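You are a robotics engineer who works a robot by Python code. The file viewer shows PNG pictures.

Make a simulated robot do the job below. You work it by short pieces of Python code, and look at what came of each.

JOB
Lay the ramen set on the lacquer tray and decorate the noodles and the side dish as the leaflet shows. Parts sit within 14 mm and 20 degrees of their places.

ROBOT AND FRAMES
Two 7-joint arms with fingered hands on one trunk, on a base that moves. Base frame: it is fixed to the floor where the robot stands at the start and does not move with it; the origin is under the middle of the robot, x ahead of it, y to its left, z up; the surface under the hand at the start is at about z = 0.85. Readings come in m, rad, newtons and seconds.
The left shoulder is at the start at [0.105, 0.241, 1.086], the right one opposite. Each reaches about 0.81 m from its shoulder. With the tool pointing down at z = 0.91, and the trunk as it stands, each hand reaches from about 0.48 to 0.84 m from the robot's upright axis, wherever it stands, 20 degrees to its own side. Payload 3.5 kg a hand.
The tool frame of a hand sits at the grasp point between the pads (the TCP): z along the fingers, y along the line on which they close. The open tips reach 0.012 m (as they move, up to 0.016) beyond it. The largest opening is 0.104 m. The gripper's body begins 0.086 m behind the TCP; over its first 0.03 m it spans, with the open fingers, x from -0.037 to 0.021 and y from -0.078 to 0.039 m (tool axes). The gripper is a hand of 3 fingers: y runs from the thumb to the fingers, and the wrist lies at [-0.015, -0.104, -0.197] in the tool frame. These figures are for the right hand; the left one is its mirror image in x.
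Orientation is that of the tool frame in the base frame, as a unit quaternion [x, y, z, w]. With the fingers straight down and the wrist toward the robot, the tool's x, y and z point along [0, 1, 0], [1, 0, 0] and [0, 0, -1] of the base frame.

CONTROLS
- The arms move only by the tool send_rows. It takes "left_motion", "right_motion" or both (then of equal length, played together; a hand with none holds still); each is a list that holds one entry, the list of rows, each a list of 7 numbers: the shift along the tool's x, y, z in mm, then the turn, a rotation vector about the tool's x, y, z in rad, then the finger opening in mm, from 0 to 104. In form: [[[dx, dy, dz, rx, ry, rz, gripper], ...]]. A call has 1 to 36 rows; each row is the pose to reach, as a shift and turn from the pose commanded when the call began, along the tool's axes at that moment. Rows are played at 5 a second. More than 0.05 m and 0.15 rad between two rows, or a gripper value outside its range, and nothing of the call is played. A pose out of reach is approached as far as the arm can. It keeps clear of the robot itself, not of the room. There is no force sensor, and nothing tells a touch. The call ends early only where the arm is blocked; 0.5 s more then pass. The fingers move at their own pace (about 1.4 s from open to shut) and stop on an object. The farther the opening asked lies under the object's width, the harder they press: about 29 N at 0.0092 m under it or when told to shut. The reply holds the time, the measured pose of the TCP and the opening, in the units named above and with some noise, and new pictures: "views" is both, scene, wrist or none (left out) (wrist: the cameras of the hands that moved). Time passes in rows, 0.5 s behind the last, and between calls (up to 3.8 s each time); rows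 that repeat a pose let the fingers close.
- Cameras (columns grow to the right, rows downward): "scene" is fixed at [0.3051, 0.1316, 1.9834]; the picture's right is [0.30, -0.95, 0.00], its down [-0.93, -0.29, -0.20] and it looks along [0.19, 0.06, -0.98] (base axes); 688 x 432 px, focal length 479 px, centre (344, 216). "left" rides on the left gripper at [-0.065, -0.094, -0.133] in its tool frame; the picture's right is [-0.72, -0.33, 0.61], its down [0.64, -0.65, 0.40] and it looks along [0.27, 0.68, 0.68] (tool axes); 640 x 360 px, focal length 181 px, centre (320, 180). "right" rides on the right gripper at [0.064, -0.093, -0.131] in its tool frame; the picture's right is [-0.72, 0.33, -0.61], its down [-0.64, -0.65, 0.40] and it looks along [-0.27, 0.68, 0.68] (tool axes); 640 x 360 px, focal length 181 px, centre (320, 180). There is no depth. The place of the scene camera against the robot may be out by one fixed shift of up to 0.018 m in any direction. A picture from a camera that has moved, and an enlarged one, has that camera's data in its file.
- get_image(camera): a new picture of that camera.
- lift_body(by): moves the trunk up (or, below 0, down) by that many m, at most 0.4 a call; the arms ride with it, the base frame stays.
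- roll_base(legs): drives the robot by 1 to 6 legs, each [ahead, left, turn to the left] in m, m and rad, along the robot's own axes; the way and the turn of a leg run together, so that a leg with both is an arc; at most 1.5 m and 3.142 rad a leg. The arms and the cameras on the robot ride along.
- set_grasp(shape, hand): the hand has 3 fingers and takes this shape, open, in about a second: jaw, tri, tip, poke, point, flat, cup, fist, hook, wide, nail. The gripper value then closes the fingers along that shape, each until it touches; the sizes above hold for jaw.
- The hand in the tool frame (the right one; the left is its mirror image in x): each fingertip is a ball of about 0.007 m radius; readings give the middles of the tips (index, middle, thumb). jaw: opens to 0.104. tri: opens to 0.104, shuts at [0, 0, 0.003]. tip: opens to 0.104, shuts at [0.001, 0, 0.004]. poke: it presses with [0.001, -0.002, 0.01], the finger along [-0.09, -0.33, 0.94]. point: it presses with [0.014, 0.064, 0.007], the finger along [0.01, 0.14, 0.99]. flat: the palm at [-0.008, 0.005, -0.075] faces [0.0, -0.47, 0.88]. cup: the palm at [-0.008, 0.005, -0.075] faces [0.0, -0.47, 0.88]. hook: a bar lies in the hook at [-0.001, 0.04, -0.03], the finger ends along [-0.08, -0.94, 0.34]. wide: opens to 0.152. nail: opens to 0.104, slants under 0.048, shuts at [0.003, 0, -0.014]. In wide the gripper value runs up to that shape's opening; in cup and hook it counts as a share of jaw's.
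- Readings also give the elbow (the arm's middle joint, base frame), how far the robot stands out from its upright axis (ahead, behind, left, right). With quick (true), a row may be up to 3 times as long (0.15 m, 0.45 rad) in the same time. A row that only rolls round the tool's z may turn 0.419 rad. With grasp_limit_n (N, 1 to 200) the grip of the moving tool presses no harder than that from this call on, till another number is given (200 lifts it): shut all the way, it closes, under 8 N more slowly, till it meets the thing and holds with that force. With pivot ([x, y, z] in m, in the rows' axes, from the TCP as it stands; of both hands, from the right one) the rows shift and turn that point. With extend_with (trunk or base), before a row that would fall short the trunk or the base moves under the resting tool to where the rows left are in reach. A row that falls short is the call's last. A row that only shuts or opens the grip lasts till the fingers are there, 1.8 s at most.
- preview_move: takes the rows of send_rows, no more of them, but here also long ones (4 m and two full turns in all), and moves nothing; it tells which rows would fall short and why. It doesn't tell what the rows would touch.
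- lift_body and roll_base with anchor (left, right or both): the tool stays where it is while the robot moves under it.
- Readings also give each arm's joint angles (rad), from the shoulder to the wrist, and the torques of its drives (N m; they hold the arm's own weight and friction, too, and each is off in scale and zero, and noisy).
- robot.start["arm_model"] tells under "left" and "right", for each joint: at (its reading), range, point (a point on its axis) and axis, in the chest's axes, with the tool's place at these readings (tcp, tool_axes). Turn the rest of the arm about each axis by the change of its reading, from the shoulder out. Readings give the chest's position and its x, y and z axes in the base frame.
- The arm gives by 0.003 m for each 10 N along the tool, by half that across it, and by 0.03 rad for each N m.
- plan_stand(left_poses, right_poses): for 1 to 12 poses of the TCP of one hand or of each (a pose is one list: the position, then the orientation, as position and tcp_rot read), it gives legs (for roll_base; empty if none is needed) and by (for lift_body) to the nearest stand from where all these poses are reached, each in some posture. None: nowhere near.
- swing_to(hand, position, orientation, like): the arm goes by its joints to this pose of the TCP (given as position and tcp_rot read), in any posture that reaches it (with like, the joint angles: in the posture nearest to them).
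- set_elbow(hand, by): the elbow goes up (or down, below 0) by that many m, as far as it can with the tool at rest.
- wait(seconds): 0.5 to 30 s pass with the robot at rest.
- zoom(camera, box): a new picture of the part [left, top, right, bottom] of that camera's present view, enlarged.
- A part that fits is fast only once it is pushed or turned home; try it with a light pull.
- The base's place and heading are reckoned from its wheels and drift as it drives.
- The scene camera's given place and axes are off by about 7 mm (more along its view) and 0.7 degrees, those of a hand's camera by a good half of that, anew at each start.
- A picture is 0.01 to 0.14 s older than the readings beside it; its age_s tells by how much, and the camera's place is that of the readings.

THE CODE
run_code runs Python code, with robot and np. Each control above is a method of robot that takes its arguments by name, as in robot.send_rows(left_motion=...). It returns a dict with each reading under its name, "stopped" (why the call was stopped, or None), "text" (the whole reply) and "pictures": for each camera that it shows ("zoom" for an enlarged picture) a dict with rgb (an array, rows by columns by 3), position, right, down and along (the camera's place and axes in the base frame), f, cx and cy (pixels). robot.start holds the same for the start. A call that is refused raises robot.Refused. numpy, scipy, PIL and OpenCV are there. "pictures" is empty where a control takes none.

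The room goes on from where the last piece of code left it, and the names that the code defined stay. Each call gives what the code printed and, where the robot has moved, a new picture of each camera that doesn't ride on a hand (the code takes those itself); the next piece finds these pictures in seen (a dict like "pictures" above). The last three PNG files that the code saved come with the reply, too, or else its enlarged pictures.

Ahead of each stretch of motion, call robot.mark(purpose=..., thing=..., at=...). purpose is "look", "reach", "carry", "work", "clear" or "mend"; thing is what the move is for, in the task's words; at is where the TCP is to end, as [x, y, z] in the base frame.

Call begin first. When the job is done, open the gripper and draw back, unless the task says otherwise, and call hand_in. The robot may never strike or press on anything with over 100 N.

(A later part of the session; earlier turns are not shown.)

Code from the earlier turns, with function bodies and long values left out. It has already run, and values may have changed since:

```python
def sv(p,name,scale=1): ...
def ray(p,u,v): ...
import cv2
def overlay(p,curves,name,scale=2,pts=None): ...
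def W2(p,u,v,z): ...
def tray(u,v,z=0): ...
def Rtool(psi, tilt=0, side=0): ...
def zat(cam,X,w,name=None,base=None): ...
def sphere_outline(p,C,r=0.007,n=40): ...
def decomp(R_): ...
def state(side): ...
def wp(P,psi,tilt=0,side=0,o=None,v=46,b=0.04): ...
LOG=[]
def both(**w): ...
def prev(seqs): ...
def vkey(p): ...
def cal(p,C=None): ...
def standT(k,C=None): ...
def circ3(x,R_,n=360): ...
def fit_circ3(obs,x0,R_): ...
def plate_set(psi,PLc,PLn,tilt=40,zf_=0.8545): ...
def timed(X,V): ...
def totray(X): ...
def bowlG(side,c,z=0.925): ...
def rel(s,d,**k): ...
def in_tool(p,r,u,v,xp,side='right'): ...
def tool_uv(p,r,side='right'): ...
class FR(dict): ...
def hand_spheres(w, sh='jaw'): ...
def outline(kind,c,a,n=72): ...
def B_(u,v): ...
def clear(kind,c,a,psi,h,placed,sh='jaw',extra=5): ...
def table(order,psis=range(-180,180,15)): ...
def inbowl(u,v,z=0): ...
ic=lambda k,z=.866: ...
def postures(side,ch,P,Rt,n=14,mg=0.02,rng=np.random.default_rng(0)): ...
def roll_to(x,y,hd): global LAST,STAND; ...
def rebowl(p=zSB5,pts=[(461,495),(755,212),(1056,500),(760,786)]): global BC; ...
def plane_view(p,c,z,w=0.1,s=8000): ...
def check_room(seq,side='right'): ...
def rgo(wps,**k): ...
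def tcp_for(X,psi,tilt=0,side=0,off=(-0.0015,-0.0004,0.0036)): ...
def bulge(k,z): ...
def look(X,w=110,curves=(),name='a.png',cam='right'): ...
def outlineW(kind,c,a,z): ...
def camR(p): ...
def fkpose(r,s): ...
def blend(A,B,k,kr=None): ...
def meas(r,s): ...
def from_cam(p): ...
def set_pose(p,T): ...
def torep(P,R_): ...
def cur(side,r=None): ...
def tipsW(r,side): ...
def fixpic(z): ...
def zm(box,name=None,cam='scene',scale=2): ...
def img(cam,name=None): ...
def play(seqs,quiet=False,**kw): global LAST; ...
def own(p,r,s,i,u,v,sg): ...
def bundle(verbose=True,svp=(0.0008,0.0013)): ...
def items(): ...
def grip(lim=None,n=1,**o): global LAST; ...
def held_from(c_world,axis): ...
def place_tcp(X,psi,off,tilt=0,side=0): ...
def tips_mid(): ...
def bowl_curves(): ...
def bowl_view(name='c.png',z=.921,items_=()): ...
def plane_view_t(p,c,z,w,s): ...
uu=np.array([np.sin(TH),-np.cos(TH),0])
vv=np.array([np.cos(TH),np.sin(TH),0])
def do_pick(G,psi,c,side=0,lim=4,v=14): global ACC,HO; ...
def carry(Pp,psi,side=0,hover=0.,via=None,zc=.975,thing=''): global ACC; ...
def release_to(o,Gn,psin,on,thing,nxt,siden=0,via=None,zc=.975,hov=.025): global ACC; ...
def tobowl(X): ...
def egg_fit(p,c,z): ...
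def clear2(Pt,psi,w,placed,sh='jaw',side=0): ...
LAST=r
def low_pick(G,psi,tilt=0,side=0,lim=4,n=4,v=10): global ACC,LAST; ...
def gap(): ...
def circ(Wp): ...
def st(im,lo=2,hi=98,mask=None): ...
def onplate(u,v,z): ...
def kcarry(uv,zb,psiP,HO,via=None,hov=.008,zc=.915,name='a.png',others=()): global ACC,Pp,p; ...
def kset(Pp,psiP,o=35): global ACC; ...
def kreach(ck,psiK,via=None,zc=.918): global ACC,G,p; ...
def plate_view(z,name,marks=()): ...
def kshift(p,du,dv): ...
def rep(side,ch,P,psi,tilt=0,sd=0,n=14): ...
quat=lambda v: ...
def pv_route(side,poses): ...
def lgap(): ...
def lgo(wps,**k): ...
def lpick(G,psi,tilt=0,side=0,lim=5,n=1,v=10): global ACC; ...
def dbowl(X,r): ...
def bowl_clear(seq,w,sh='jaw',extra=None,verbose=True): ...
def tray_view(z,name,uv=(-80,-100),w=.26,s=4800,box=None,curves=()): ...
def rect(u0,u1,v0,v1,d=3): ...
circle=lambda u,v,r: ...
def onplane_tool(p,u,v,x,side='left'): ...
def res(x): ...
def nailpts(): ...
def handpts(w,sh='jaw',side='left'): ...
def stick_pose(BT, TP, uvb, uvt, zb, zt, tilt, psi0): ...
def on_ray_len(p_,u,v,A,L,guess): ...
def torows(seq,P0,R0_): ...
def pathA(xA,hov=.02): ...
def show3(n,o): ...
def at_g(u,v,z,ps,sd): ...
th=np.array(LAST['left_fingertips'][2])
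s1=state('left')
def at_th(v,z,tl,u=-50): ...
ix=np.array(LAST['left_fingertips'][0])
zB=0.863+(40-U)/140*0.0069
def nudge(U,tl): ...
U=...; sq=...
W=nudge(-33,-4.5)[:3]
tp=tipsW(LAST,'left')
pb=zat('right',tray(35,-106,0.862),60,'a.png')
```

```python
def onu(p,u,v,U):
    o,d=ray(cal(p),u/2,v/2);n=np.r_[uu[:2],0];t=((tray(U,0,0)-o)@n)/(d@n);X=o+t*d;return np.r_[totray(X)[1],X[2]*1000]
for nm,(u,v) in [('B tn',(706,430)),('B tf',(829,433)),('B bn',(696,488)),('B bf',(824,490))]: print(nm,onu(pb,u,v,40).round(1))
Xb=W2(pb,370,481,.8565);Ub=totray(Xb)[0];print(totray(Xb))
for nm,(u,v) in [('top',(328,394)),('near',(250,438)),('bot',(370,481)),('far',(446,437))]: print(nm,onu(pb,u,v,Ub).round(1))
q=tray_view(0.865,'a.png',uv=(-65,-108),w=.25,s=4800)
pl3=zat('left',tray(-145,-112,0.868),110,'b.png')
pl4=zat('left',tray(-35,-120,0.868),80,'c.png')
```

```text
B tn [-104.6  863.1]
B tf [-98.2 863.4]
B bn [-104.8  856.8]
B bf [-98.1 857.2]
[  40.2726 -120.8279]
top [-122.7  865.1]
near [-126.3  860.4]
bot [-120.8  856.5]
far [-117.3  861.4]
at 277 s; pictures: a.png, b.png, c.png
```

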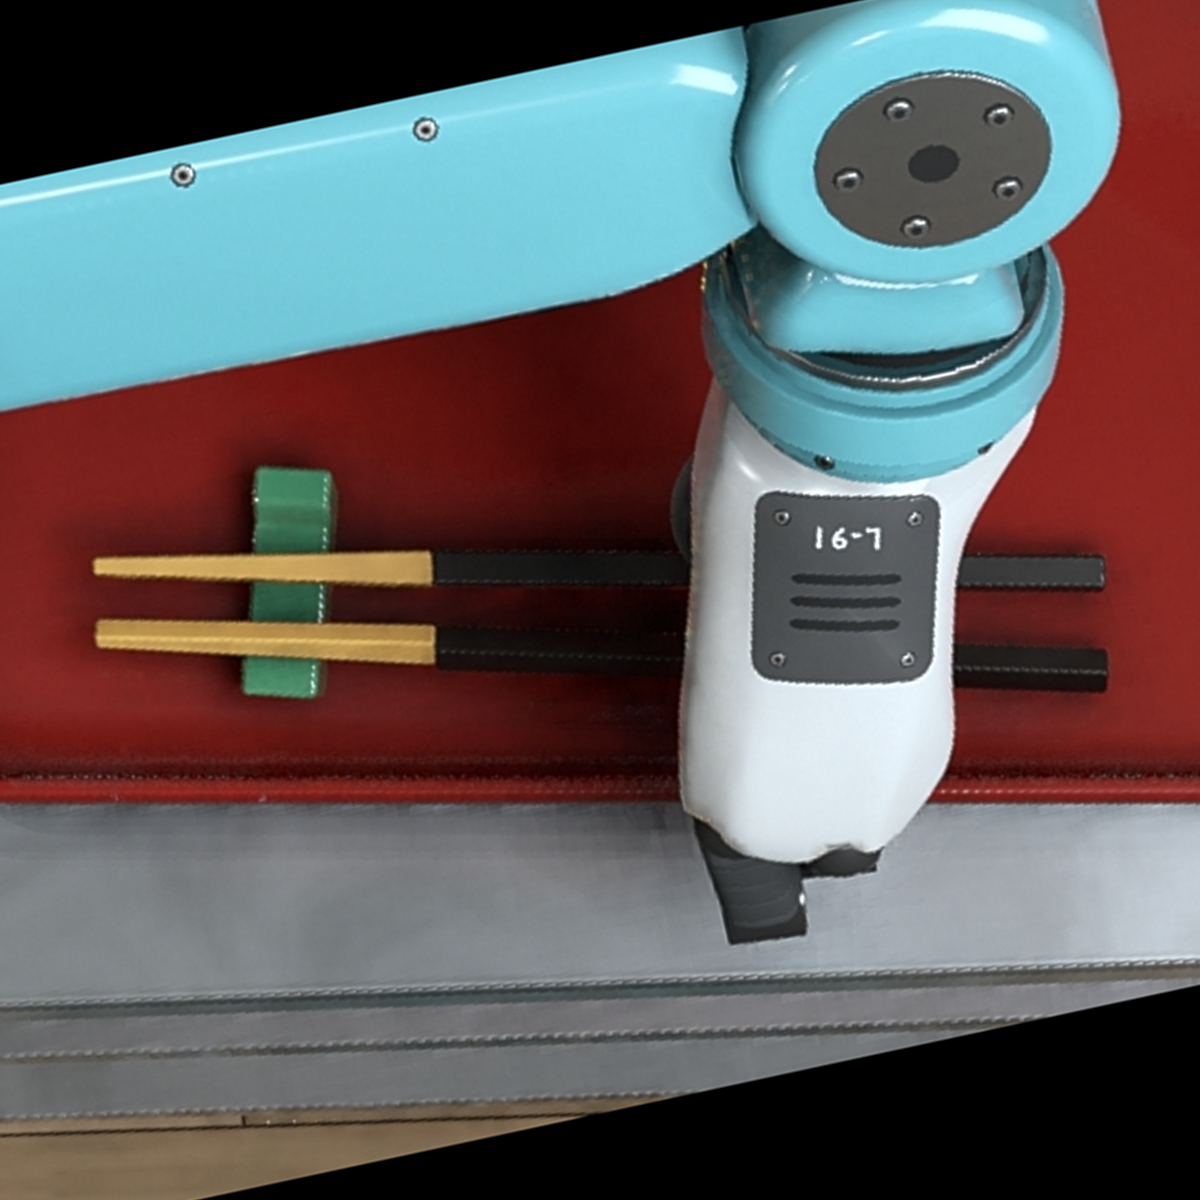

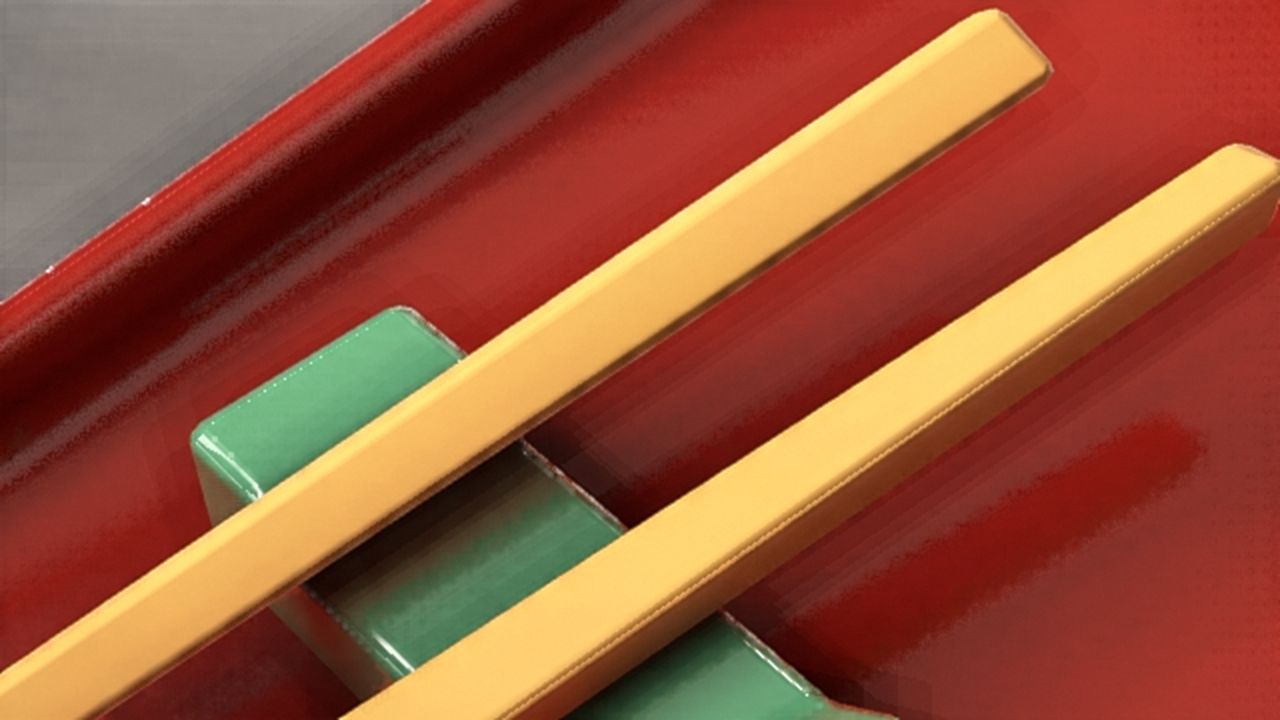

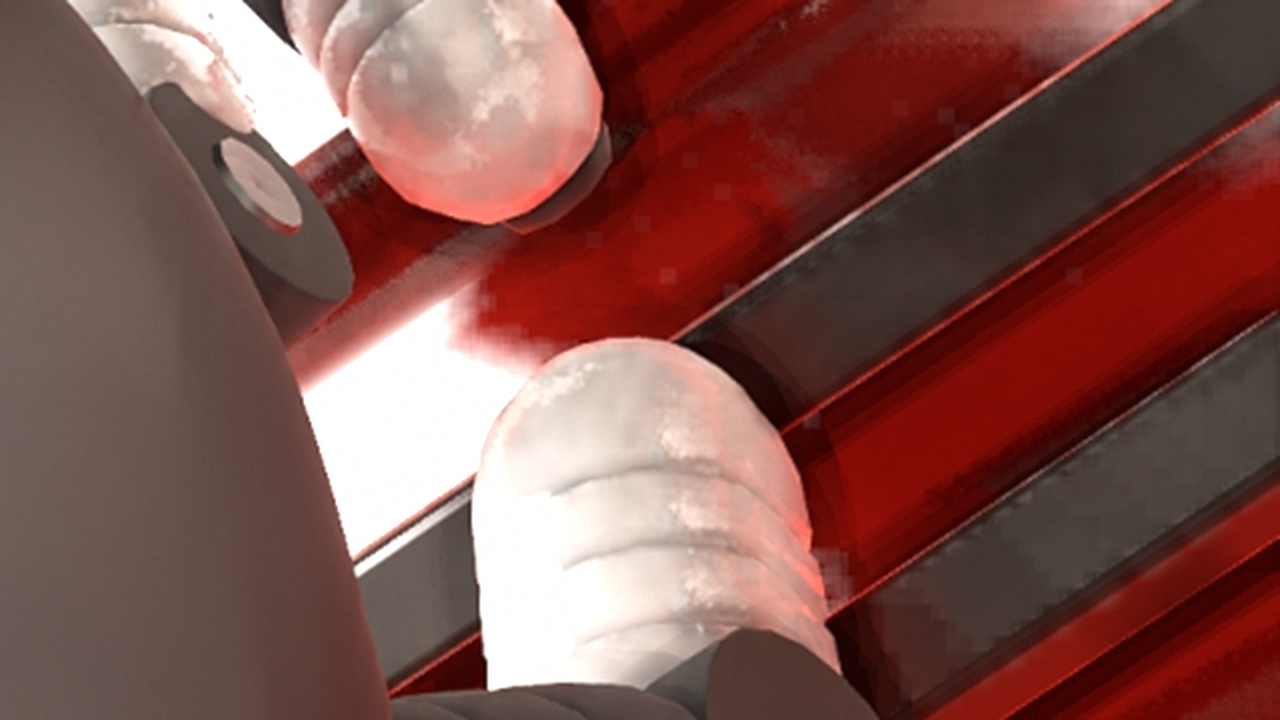

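```python
for r in LOG[-9:]:
    P,Rt=cur('left',r);t=P+np.array(r['left_fingertips'])@Rt.T
    print(r['time_s'],P.round(4),np.round(decomp(Rt),1),r['left_width'],'idx',totray(t[0]).round(1),t[0][2].round(4),'th',totray(t[2]).round(1),t[2][2].round(4),r['left_joint torques'])
tp=tipsW(LAST,'left')
pm_=zat('right',tp[1]+[0,0,-.005],56)
P,Rt=cur('left');c=cal(pm_)
def plane_img(p,O,ex,ey,w,s):
    n=int(w*s);g=(np.arange(n)+.5)/s-w/2;X=O+g[None,:,None]*ex+g[:,None,None]*ey;c=cal(p);d=X-c['position']
    zc=d@c['along'];mx=c['cx']+c['f']*(d@c['right'])/zc;my=c['cy']+c['f']*(d@c['down'])/zc
    return cv2.remap(p['rgb'],mx.astype('f4')-.5,my.astype('f4')-.5,cv2.INTER_CUBIC)
im=plane_img(pm_,tp[1],-Rt[:,1],Rt[:,2],.05,20000).copy();cv2.circle(im,(500,500),140,(0,255,255),1);sv(im,'a.png')
sv(pm_,'b.png',2)
pth=zat('right',tp[2],50);im=plane_img(pth,tp[2],-Rt[:,1],Rt[:,2],.05,20000).copy();cv2.circle(im,(500,500),140,(0,255,255),1);sv(im,'c.png')
print(Rt.T@(c['position']-tp[1]))
```

```text
260.0 [0.6338 0.6062 0.8781] [5.4 0.2 0.2] 0.0165 idx [-409.4  121.3] 0.8905 th [-409.9   89.2] 0.8927 [11.83, -1.22, 6.06, -0.39, -0.43, 0.25, 0.04]
261.3 [0.6358 0.6103 0.8488] [5.4 0.2 0.2] 0.0165 idx [-413.4  123.7] 0.8612 th [-413.8   91.5] 0.8634 [11.97, -0.88, 6.08, -0.22, -0.43, 0.38, 0.05]
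263.0 [0.6374 0.6099 0.8503] [5.4 0.3 0.1] 0.0032 idx [-412.   116.4] 0.8633 th [-414.3   96.9] 0.8665 [10.88, -0.91, 5.35, -0.66, -0.27, 0.12, -0.03]
264.4 [0.6364 0.6105 0.8811] [5.4 0.2 0.2] 0.0021 idx [-412.   114.5] 0.894 th [-414.6   97. ] 0.8969 [12.56, -0.56, 6.33, -0.79, -0.29, 0.3, -0.04]
270.9 [0.4429 0.225  0.8792] [-174.3  -15.7   -3.7] 0.0015 idx [ -52.1 -126.3] 0.8902 th [ -50.8 -110.5] 0.8971 [12.07, 0.97, 5.79, -0.39, 0.3, -0.01, -0.05]
272.5 [0.4427 0.2253 0.8629] [-171.4  -15.4   -5.7] 0.0019 idx [ -51.1 -126.4] 0.8756 th [ -50.9 -110.7] 0.8808 [10.08, 0.74, 3.61, -0.73, -0.44, 0.13, -0.1]
273.6 [0.4461 0.2248 0.8657] [-174.5  -15.8   -6.6] 0.0013 idx [ -50.  -122.7] 0.8774 th [ -49.5 -107.3] 0.8836 [12.17, 0.21, 5.15, -0.64, 0.32, -0.19, -0.04]
274.9 [0.4462 0.2249 0.866 ] [-174.6  -15.8   -6.8] 0.0142 idx [ -49.3 -130.8] 0.8763 th [ -49.1 -103.4] 0.8851 [11.36, 0.2, 5.27, -0.39, 0.35, -0.06, -0.03]
276.7 [0.4377 0.207  0.8591] [-174.5   -4.4   -6.5] 0.0143 idx [ -32.6 -137.8] 0.872 th [ -32.8 -108.8] 0.8745 [10.56, -0.44, 4.16, 0.38, 0.43, -0.21, 0.02]
[ 0.2272  0.0177 -0.2547]
at 277 s; pictures: a.png, b.png, c.png
```

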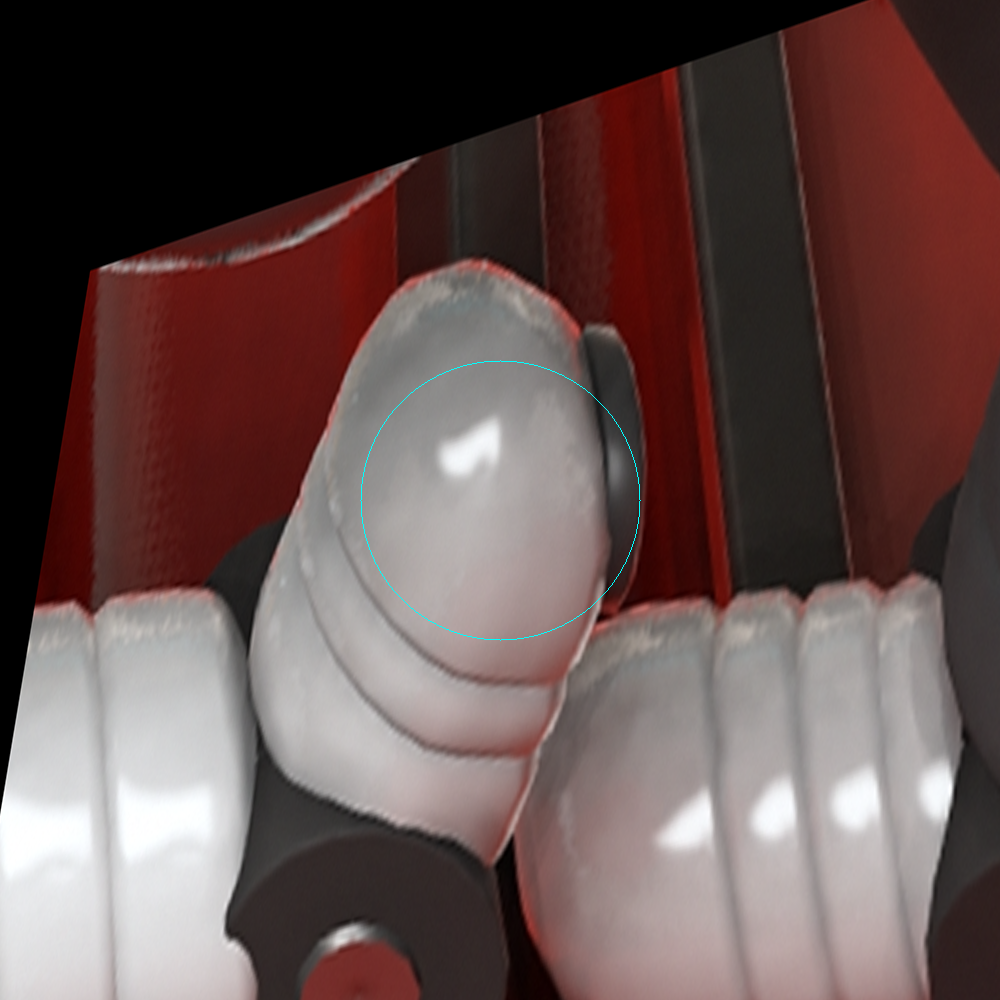

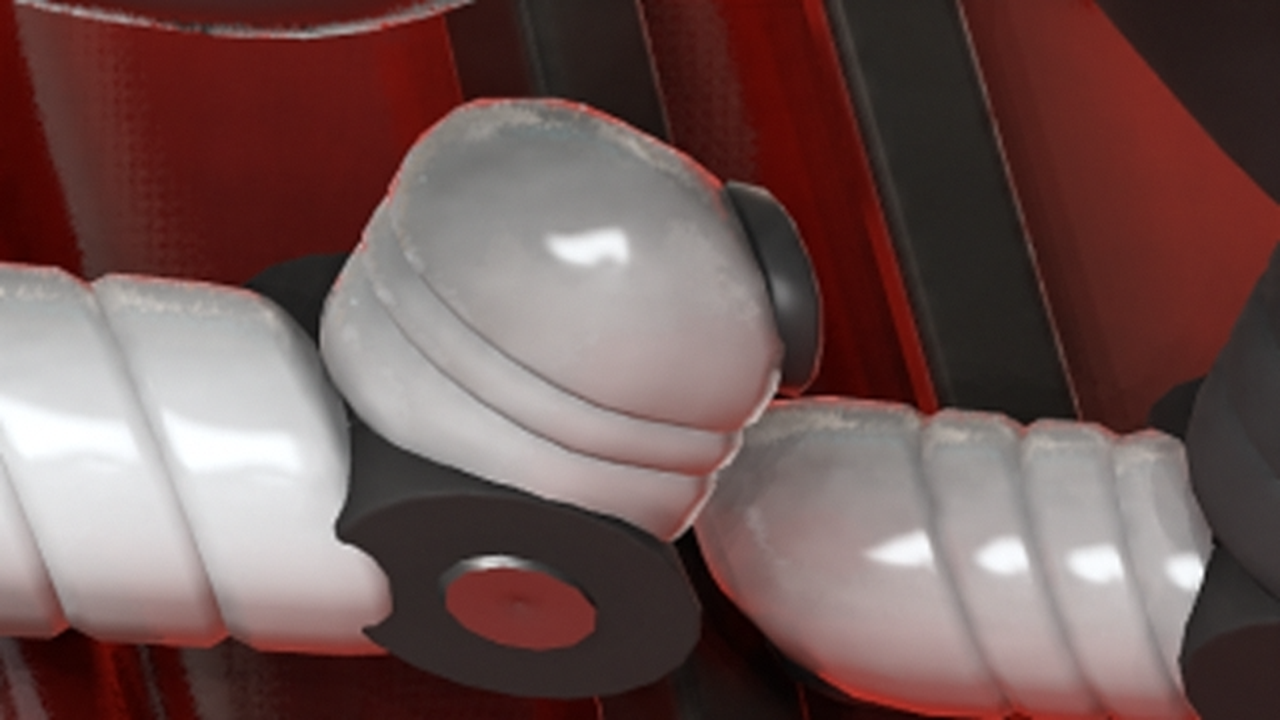

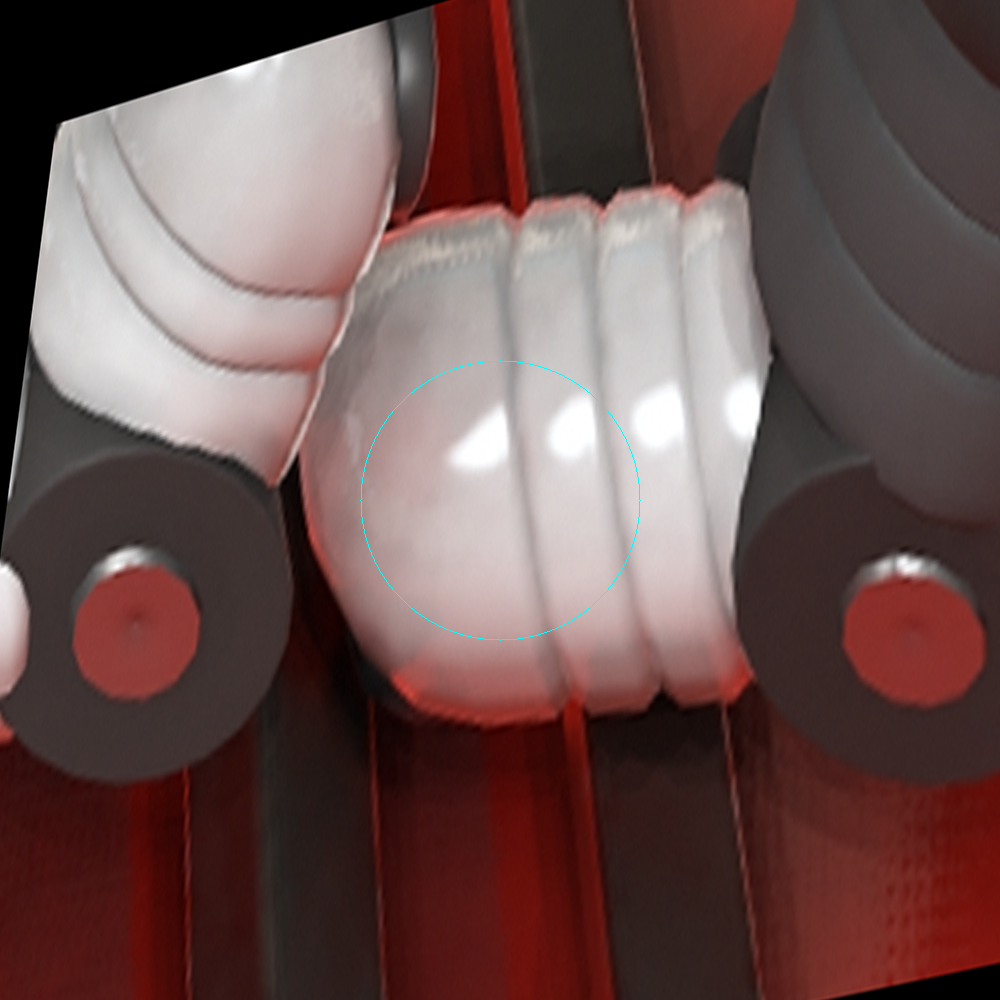

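```python
pw=zat('right',tray(-33,-150,0.885),130)
O=P+Rt@np.array([-.0045+.008,.025,-.03])
im=plane_img(pw,O,-Rt[:,1],Rt[:,2],.1,10000).copy()
for y in range(-20,80,10):
    for z in range(-80,20,10): cv2.circle(im,(int(500-(y-25)*10),int(500+(z+30)*10)),2,(255,255,0),-1)
cv2.circle(im,(int(500-(13.9-25)*10),int(500+(-14.4+30)*10)),70,(0,255,255),1);sv(im,'a.png')
pl5=zat('left',tp[0]+Rt@np.array([0,.015,-.012]),120,'b.png')
pq=cal(pl5)
from math import radians
cur_=[]
for sl in (0,15,30,45):
    D=tp[0]+Rt@np.array([-.001,.0178*np.cos(radians(sl)),-.0178*np.sin(radians(sl))])
    cur_.append(np.array([D+Rt[:,0]*k for k in np.linspace(-.008,.008,17)]))
overlay(pl5,cur_+[sphere_outline(pl5,tp[0])],'c.png')
```

```text
at 277 s; pictures: a.png, b.png, c.png
```

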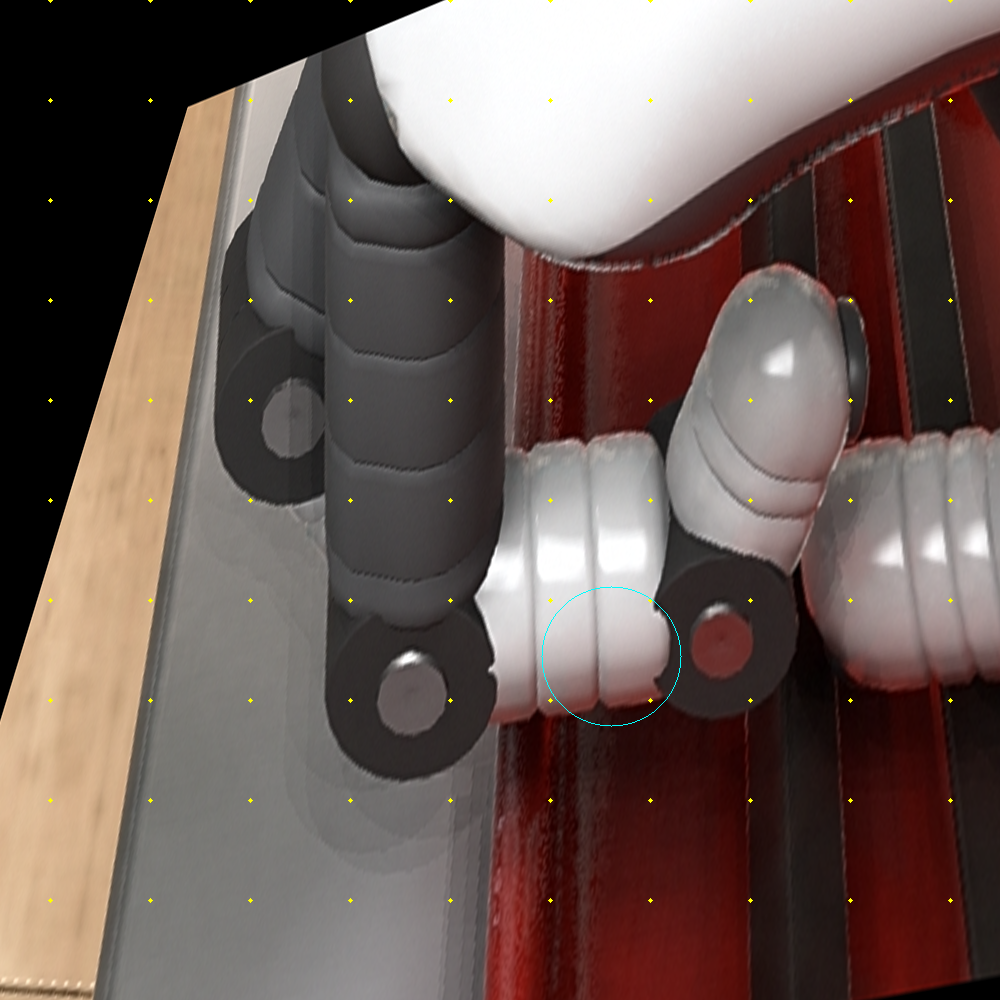

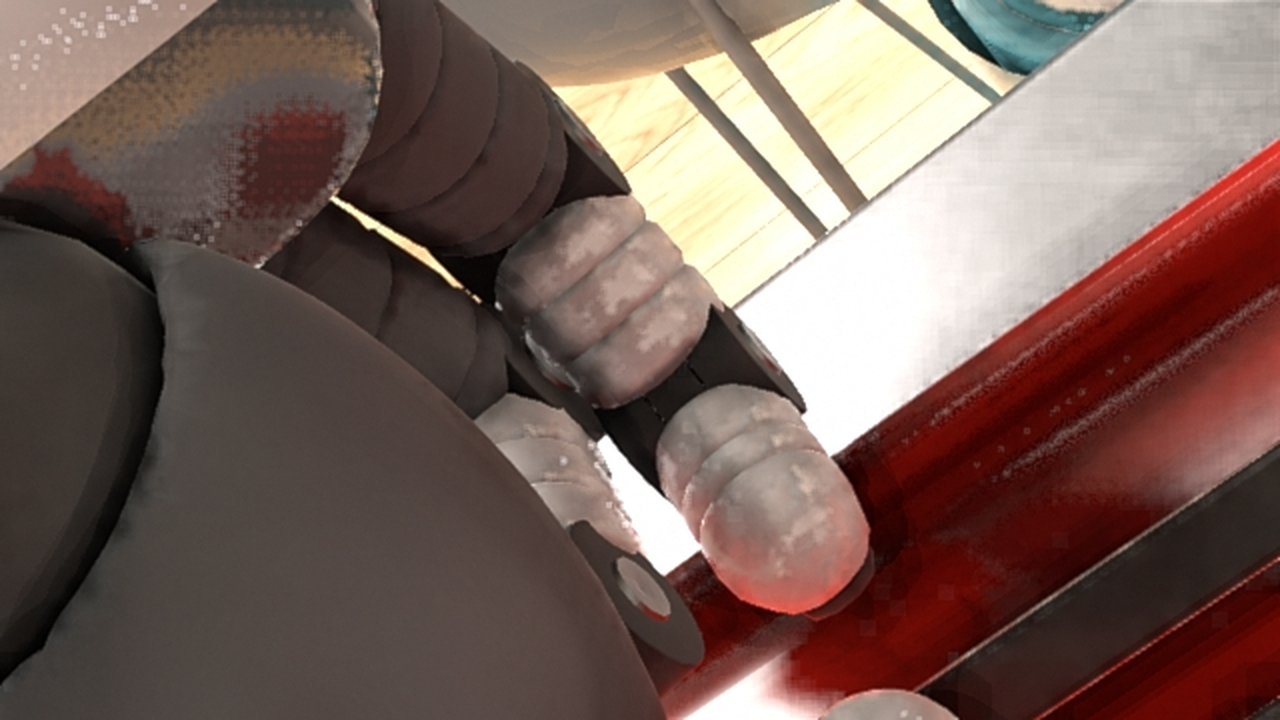

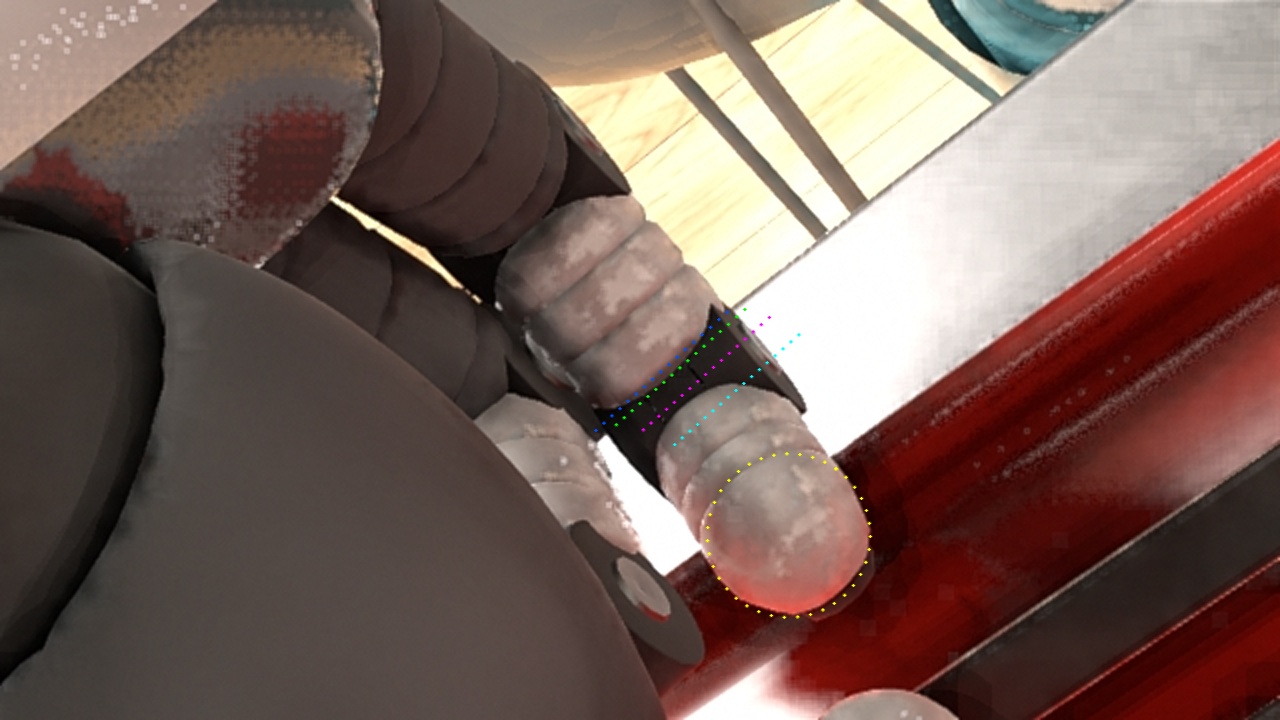

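```python
ix=np.array(LAST['left_fingertips'][0]);th=np.array(LAST['left_fingertips'][2])
# where A's top edge runs now: junction and butt
pr=zat('right',tray(0,-118,0.866),110,'a.png')
def at_ix(u,v,z,tl): return tray(u,v,z)-Rtool(s1[3],tl,s1[5])@ix
for U,tl in [(-33,-4.5),(-28,-6),(-25,-7)]:
    zb=0.8565+(40-U)/170*0.0095
    W=[wp(at_ix(U,-134,zb+.0146,tl),s1[3],tl,s1[5],v=5,b=.001),wp(at_ix(U,-125.3,zb+.0140,tl),s1[3],tl,s1[5],v=2.5)]
    sq=both(left=W);prev(sq);bowl_clear(sq['left'],14,'nail');print(U,tl,zb)
```

```text
5 rows: every row is in reach
left fingertips at the last pose, as now bent (base frame): [[0.434, 0.206, 0.875], [0.45, 0.191, 0.907], [0.462, 0.208, 0.878]]
bowl clearance 4.4 mm at row 5 of 5, point [-12. -50. -75.  10.] last row 4.4
-33 -4.5 0.8605794117647059
6 rows: every row is in reach
left fingertips at the last pose, as now bent (base frame): [[0.434, 0.201, 0.874], [0.449, 0.186, 0.907], [0.462, 0.203, 0.878]]
bowl clearance 8.2 mm at row 6 of 6, point [-12. -50. -75.  10.] last row 8.2
-28 -6 0.8603000000000001
6 rows: every row is in reach
left fingertips at the last pose, as now bent (base frame): [[0.435, 0.198, 0.874], [0.449, 0.183, 0.908], [0.462, 0.2, 0.879]]
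bowl clearance 10.7 mm at row 6 of 6, point [-12. -50. -75.  10.] last row 10.7
-25 -7 0.8601323529411765
at 277 s; pictures: scene, a.png
```

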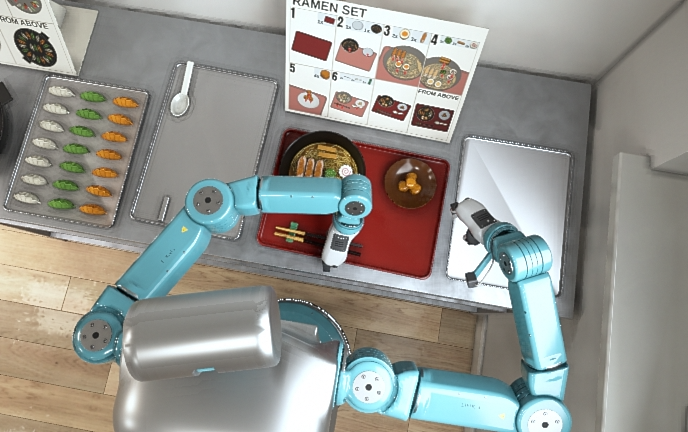

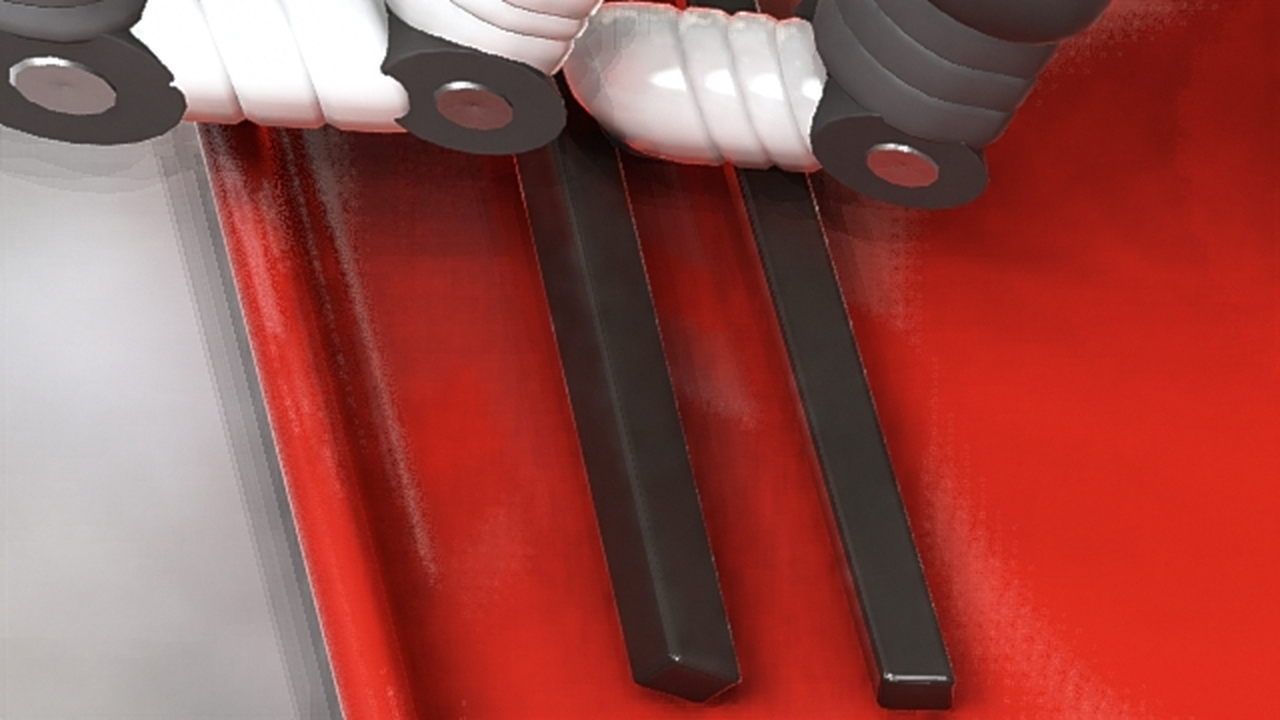

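```python
U,tl=-29,-5.5;zb=0.8565+(40-U)/170*0.0095
W=[wp(at_ix(U,-134.5,zb+.0146,tl),s1[3],tl,s1[5],v=5,b=.001),wp(at_ix(U,-125.5,zb+.0138,tl),s1[3],tl,s1[5],v=2.5)]
robot.mark(purpose='mend',thing='second chopstick, lying tilted on the slope of the rest',at=[float(a) for a in W[-1]['x'][:3]])
lgo(W)
tp=tipsW(LAST,'left');print(tp[0],totray(tp[0]),LAST['left_joint torques'])
pb=zat('right',tray(35,-110,0.862),60,'a.png')
look(tray(-30,-112,0.872),125,name='b.png');look(tray(-80,-112,0.87),260,name='c.png',cam='left')
```

```text
6 rows: every row is in reach
left fingertips at the last pose, as now bent (base frame): [[0.434, 0.202, 0.874], [0.449, 0.187, 0.907], [0.462, 0.204, 0.878]]
  off mm [ 0.6  0.5 -0.8] mrad [ 1.  4. -2.]
left at [   0.4508    0.2047    0.8612 -174.6829   -5.4009   -6.6429] w 0.0151 elbow [0.4208, 0.425, 1.0686] q [1.766, -0.401, -1.569, 0.986, 2.046, -1.777, -1.703]
t 278.5 chest [0.1533, 0.292, 1.0858] stopped None []
[0.4342 0.205  0.8731] [ -29.3484 -127.0649] [11.62, -0.94, 4.54, -0.02, 0.43, -0.25, -0.01]
at 279 s; pictures: scene, a.png, b.png, c.png
```

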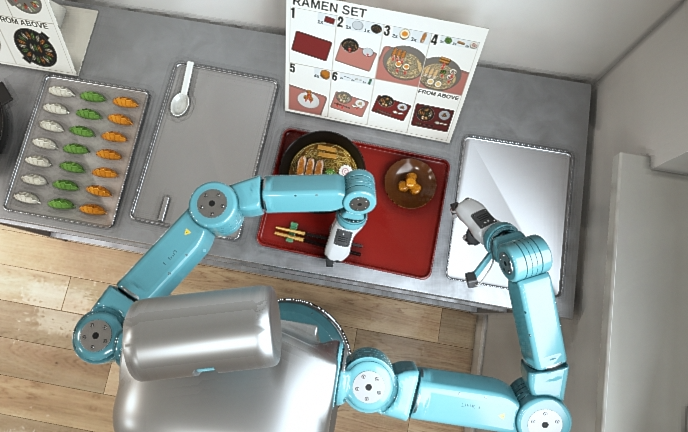

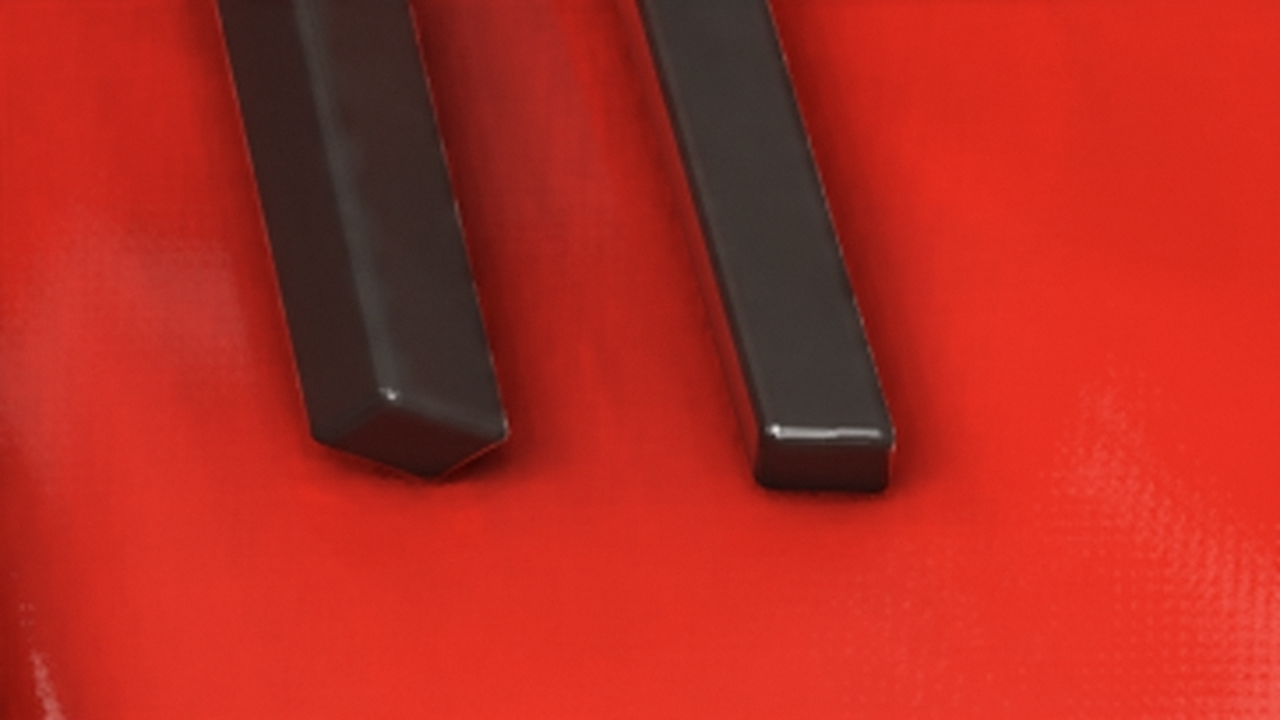

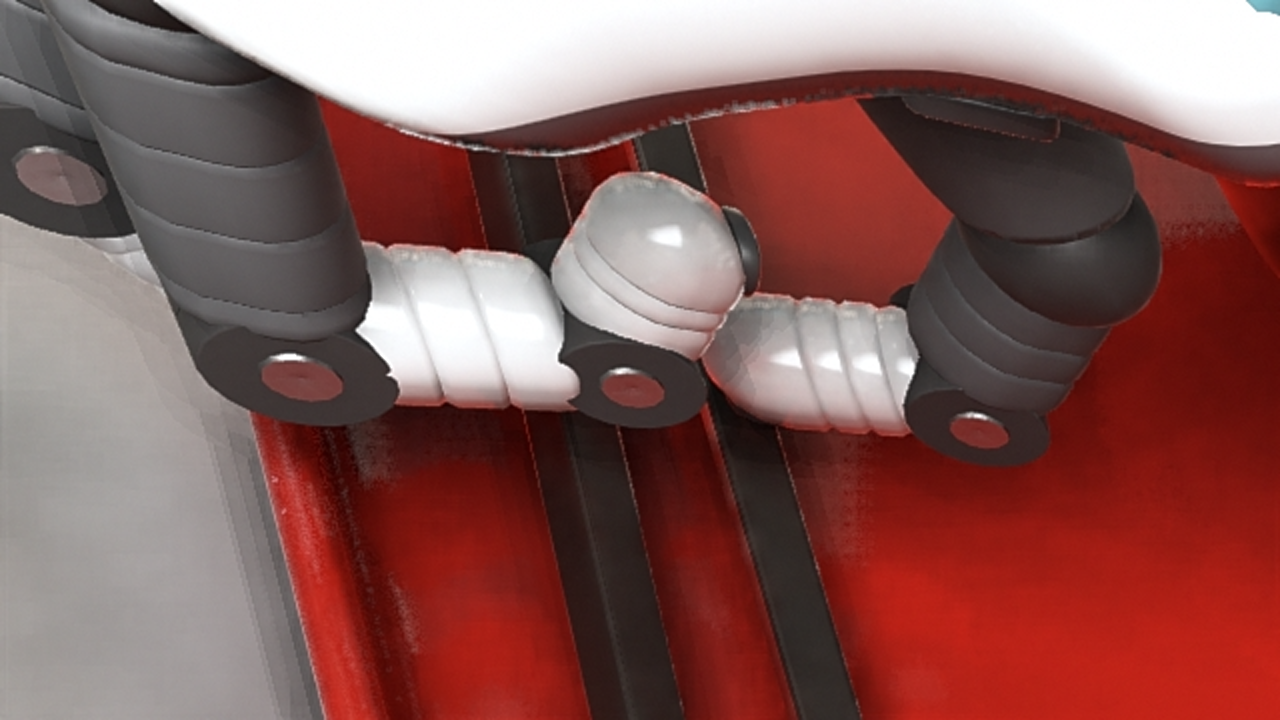

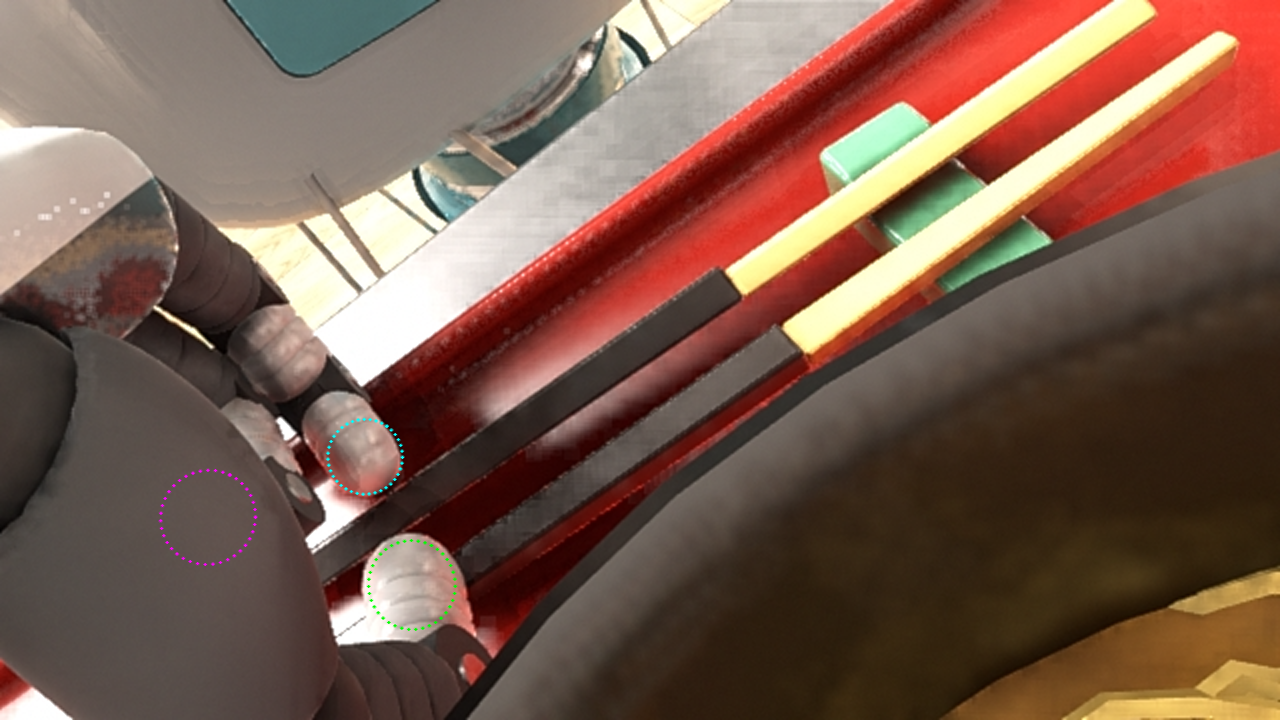

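```python
pz=zat('left',tp[0]+[0.006,0,-0.004],60)
sv(pz,'a.png',2)
print(LAST['left_fingertips'],ix)
pj=zat('left',tray(-99,-117,0.872),70,'b.png');pk=zat('right',tray(-60,-118,0.872),80,'c.png')
```

```text
[[-0.0034, 0.0153, -0.0131], [0.0086, -0.004, -0.047], [-0.0033, -0.0153, -0.0163]] [-0.0033  0.0134 -0.0137]
at 279 s; pictures: a.png, b.png, c.png
```

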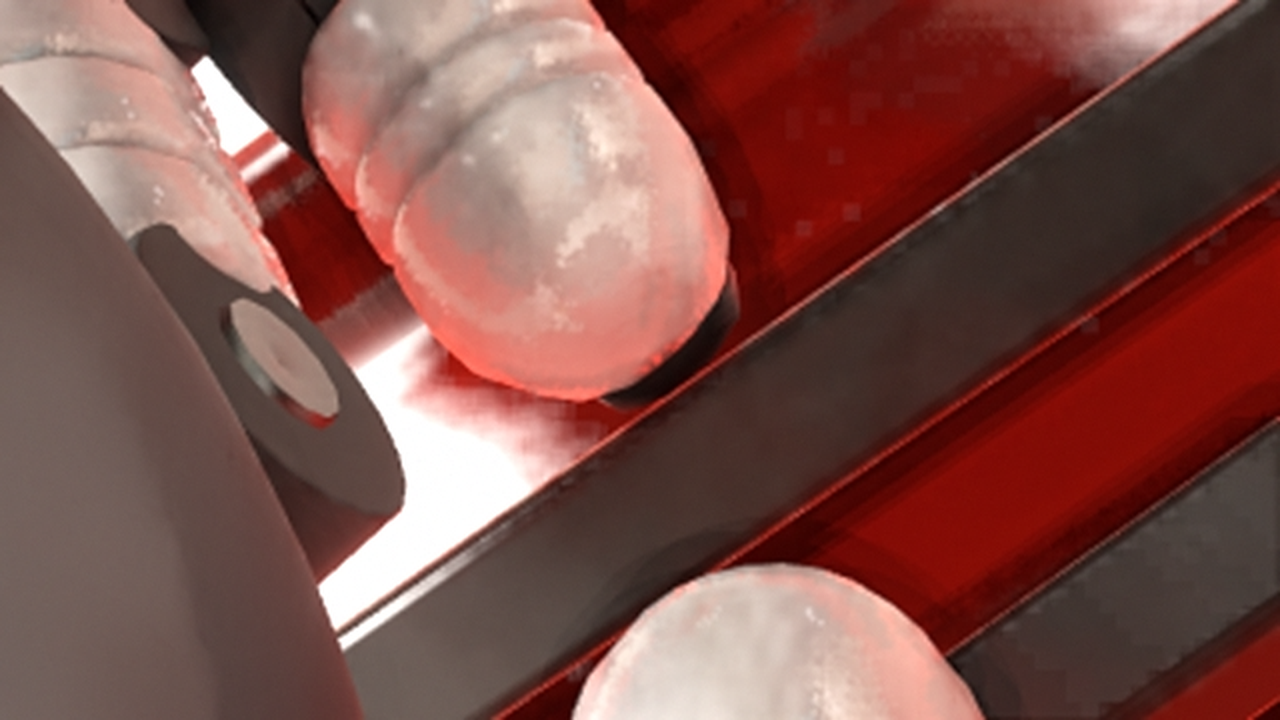

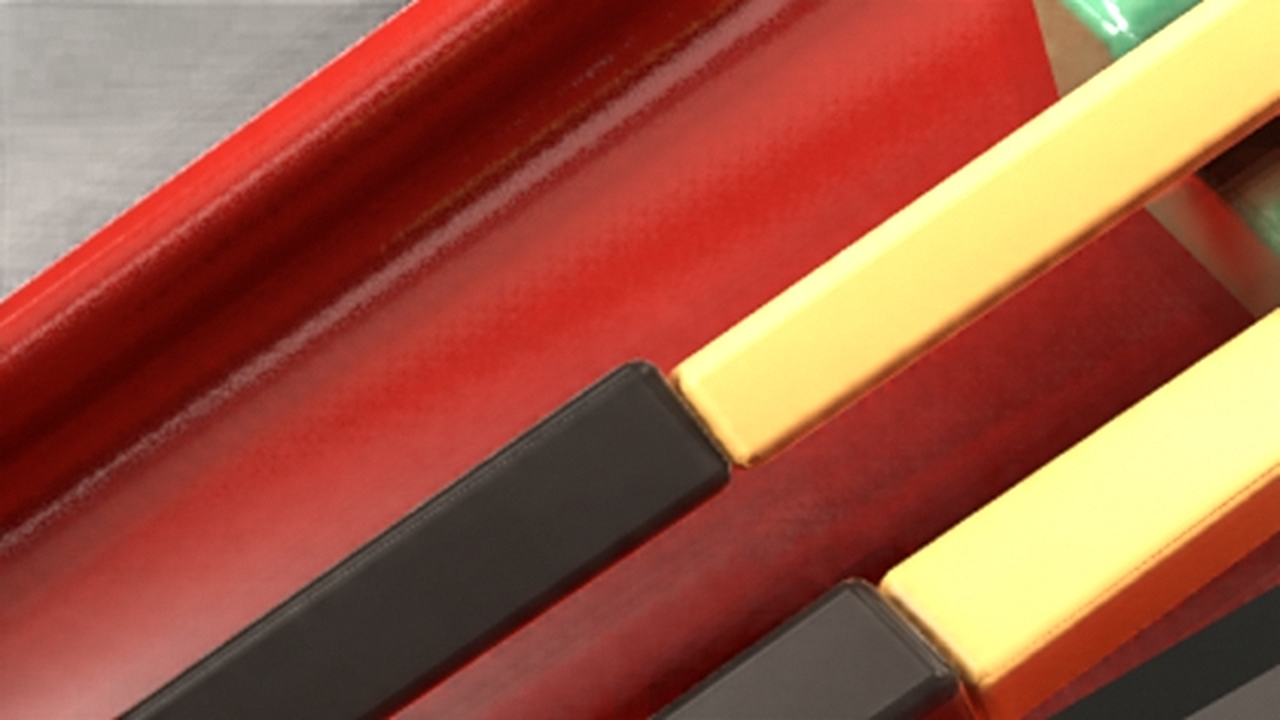

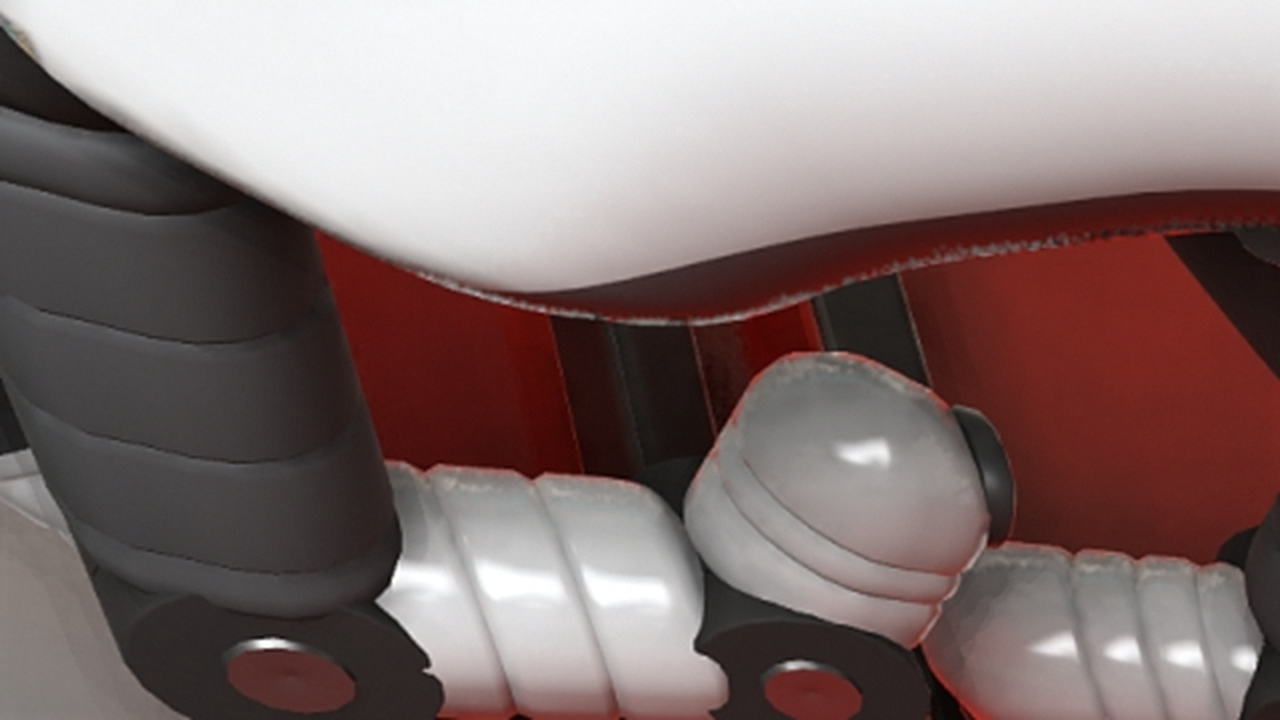

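```python
s2=state('left');X=s2[:3]+Rtool(*s2[3:])@ix+np.r_[vv[:2]*0.0036,0.0005]
tl=-6.5;W=[wp(X-Rtool(s2[3],tl,s2[5])@ix,s2[3],tl,s2[5],v=1.6)]
sq=both(left=W);cl=bowl_clear(sq['left'],14,'nail');assert cl>0.004
lgo(W)
pb=zat('right',tray(35,-110,0.862),60,'a.png')
look(tray(-80,-112,0.87),260,name='c.png',cam='left');print(LAST['left_joint torques'])
```

```text
bowl clearance 5.0 mm at row 3 of 3, point [-12. -50. -75.  10.] last row 5.0
3 rows: every row is in reach
left fingertips at the last pose, as now bent (base frame): [[0.436, 0.202, 0.875], [0.452, 0.187, 0.908], [0.465, 0.204, 0.88]]
  off mm [-0.6 -0.2 -0.3] mrad [-2. -3. -1.]
left at [   0.4543    0.205     0.8615 -174.7031   -6.558    -6.6306] w 0.0151 elbow [0.426, 0.4269, 1.0693] q [1.775, -0.398, -1.569, 0.998, 2.032, -1.768, -1.7]
t 279.4 chest [0.1533, 0.292, 1.0858] stopped None []
[12.36, -0.87, 4.51, -0.26, 0.38, -0.19, -0.03]
at 280 s; pictures: scene, a.png, c.png
```

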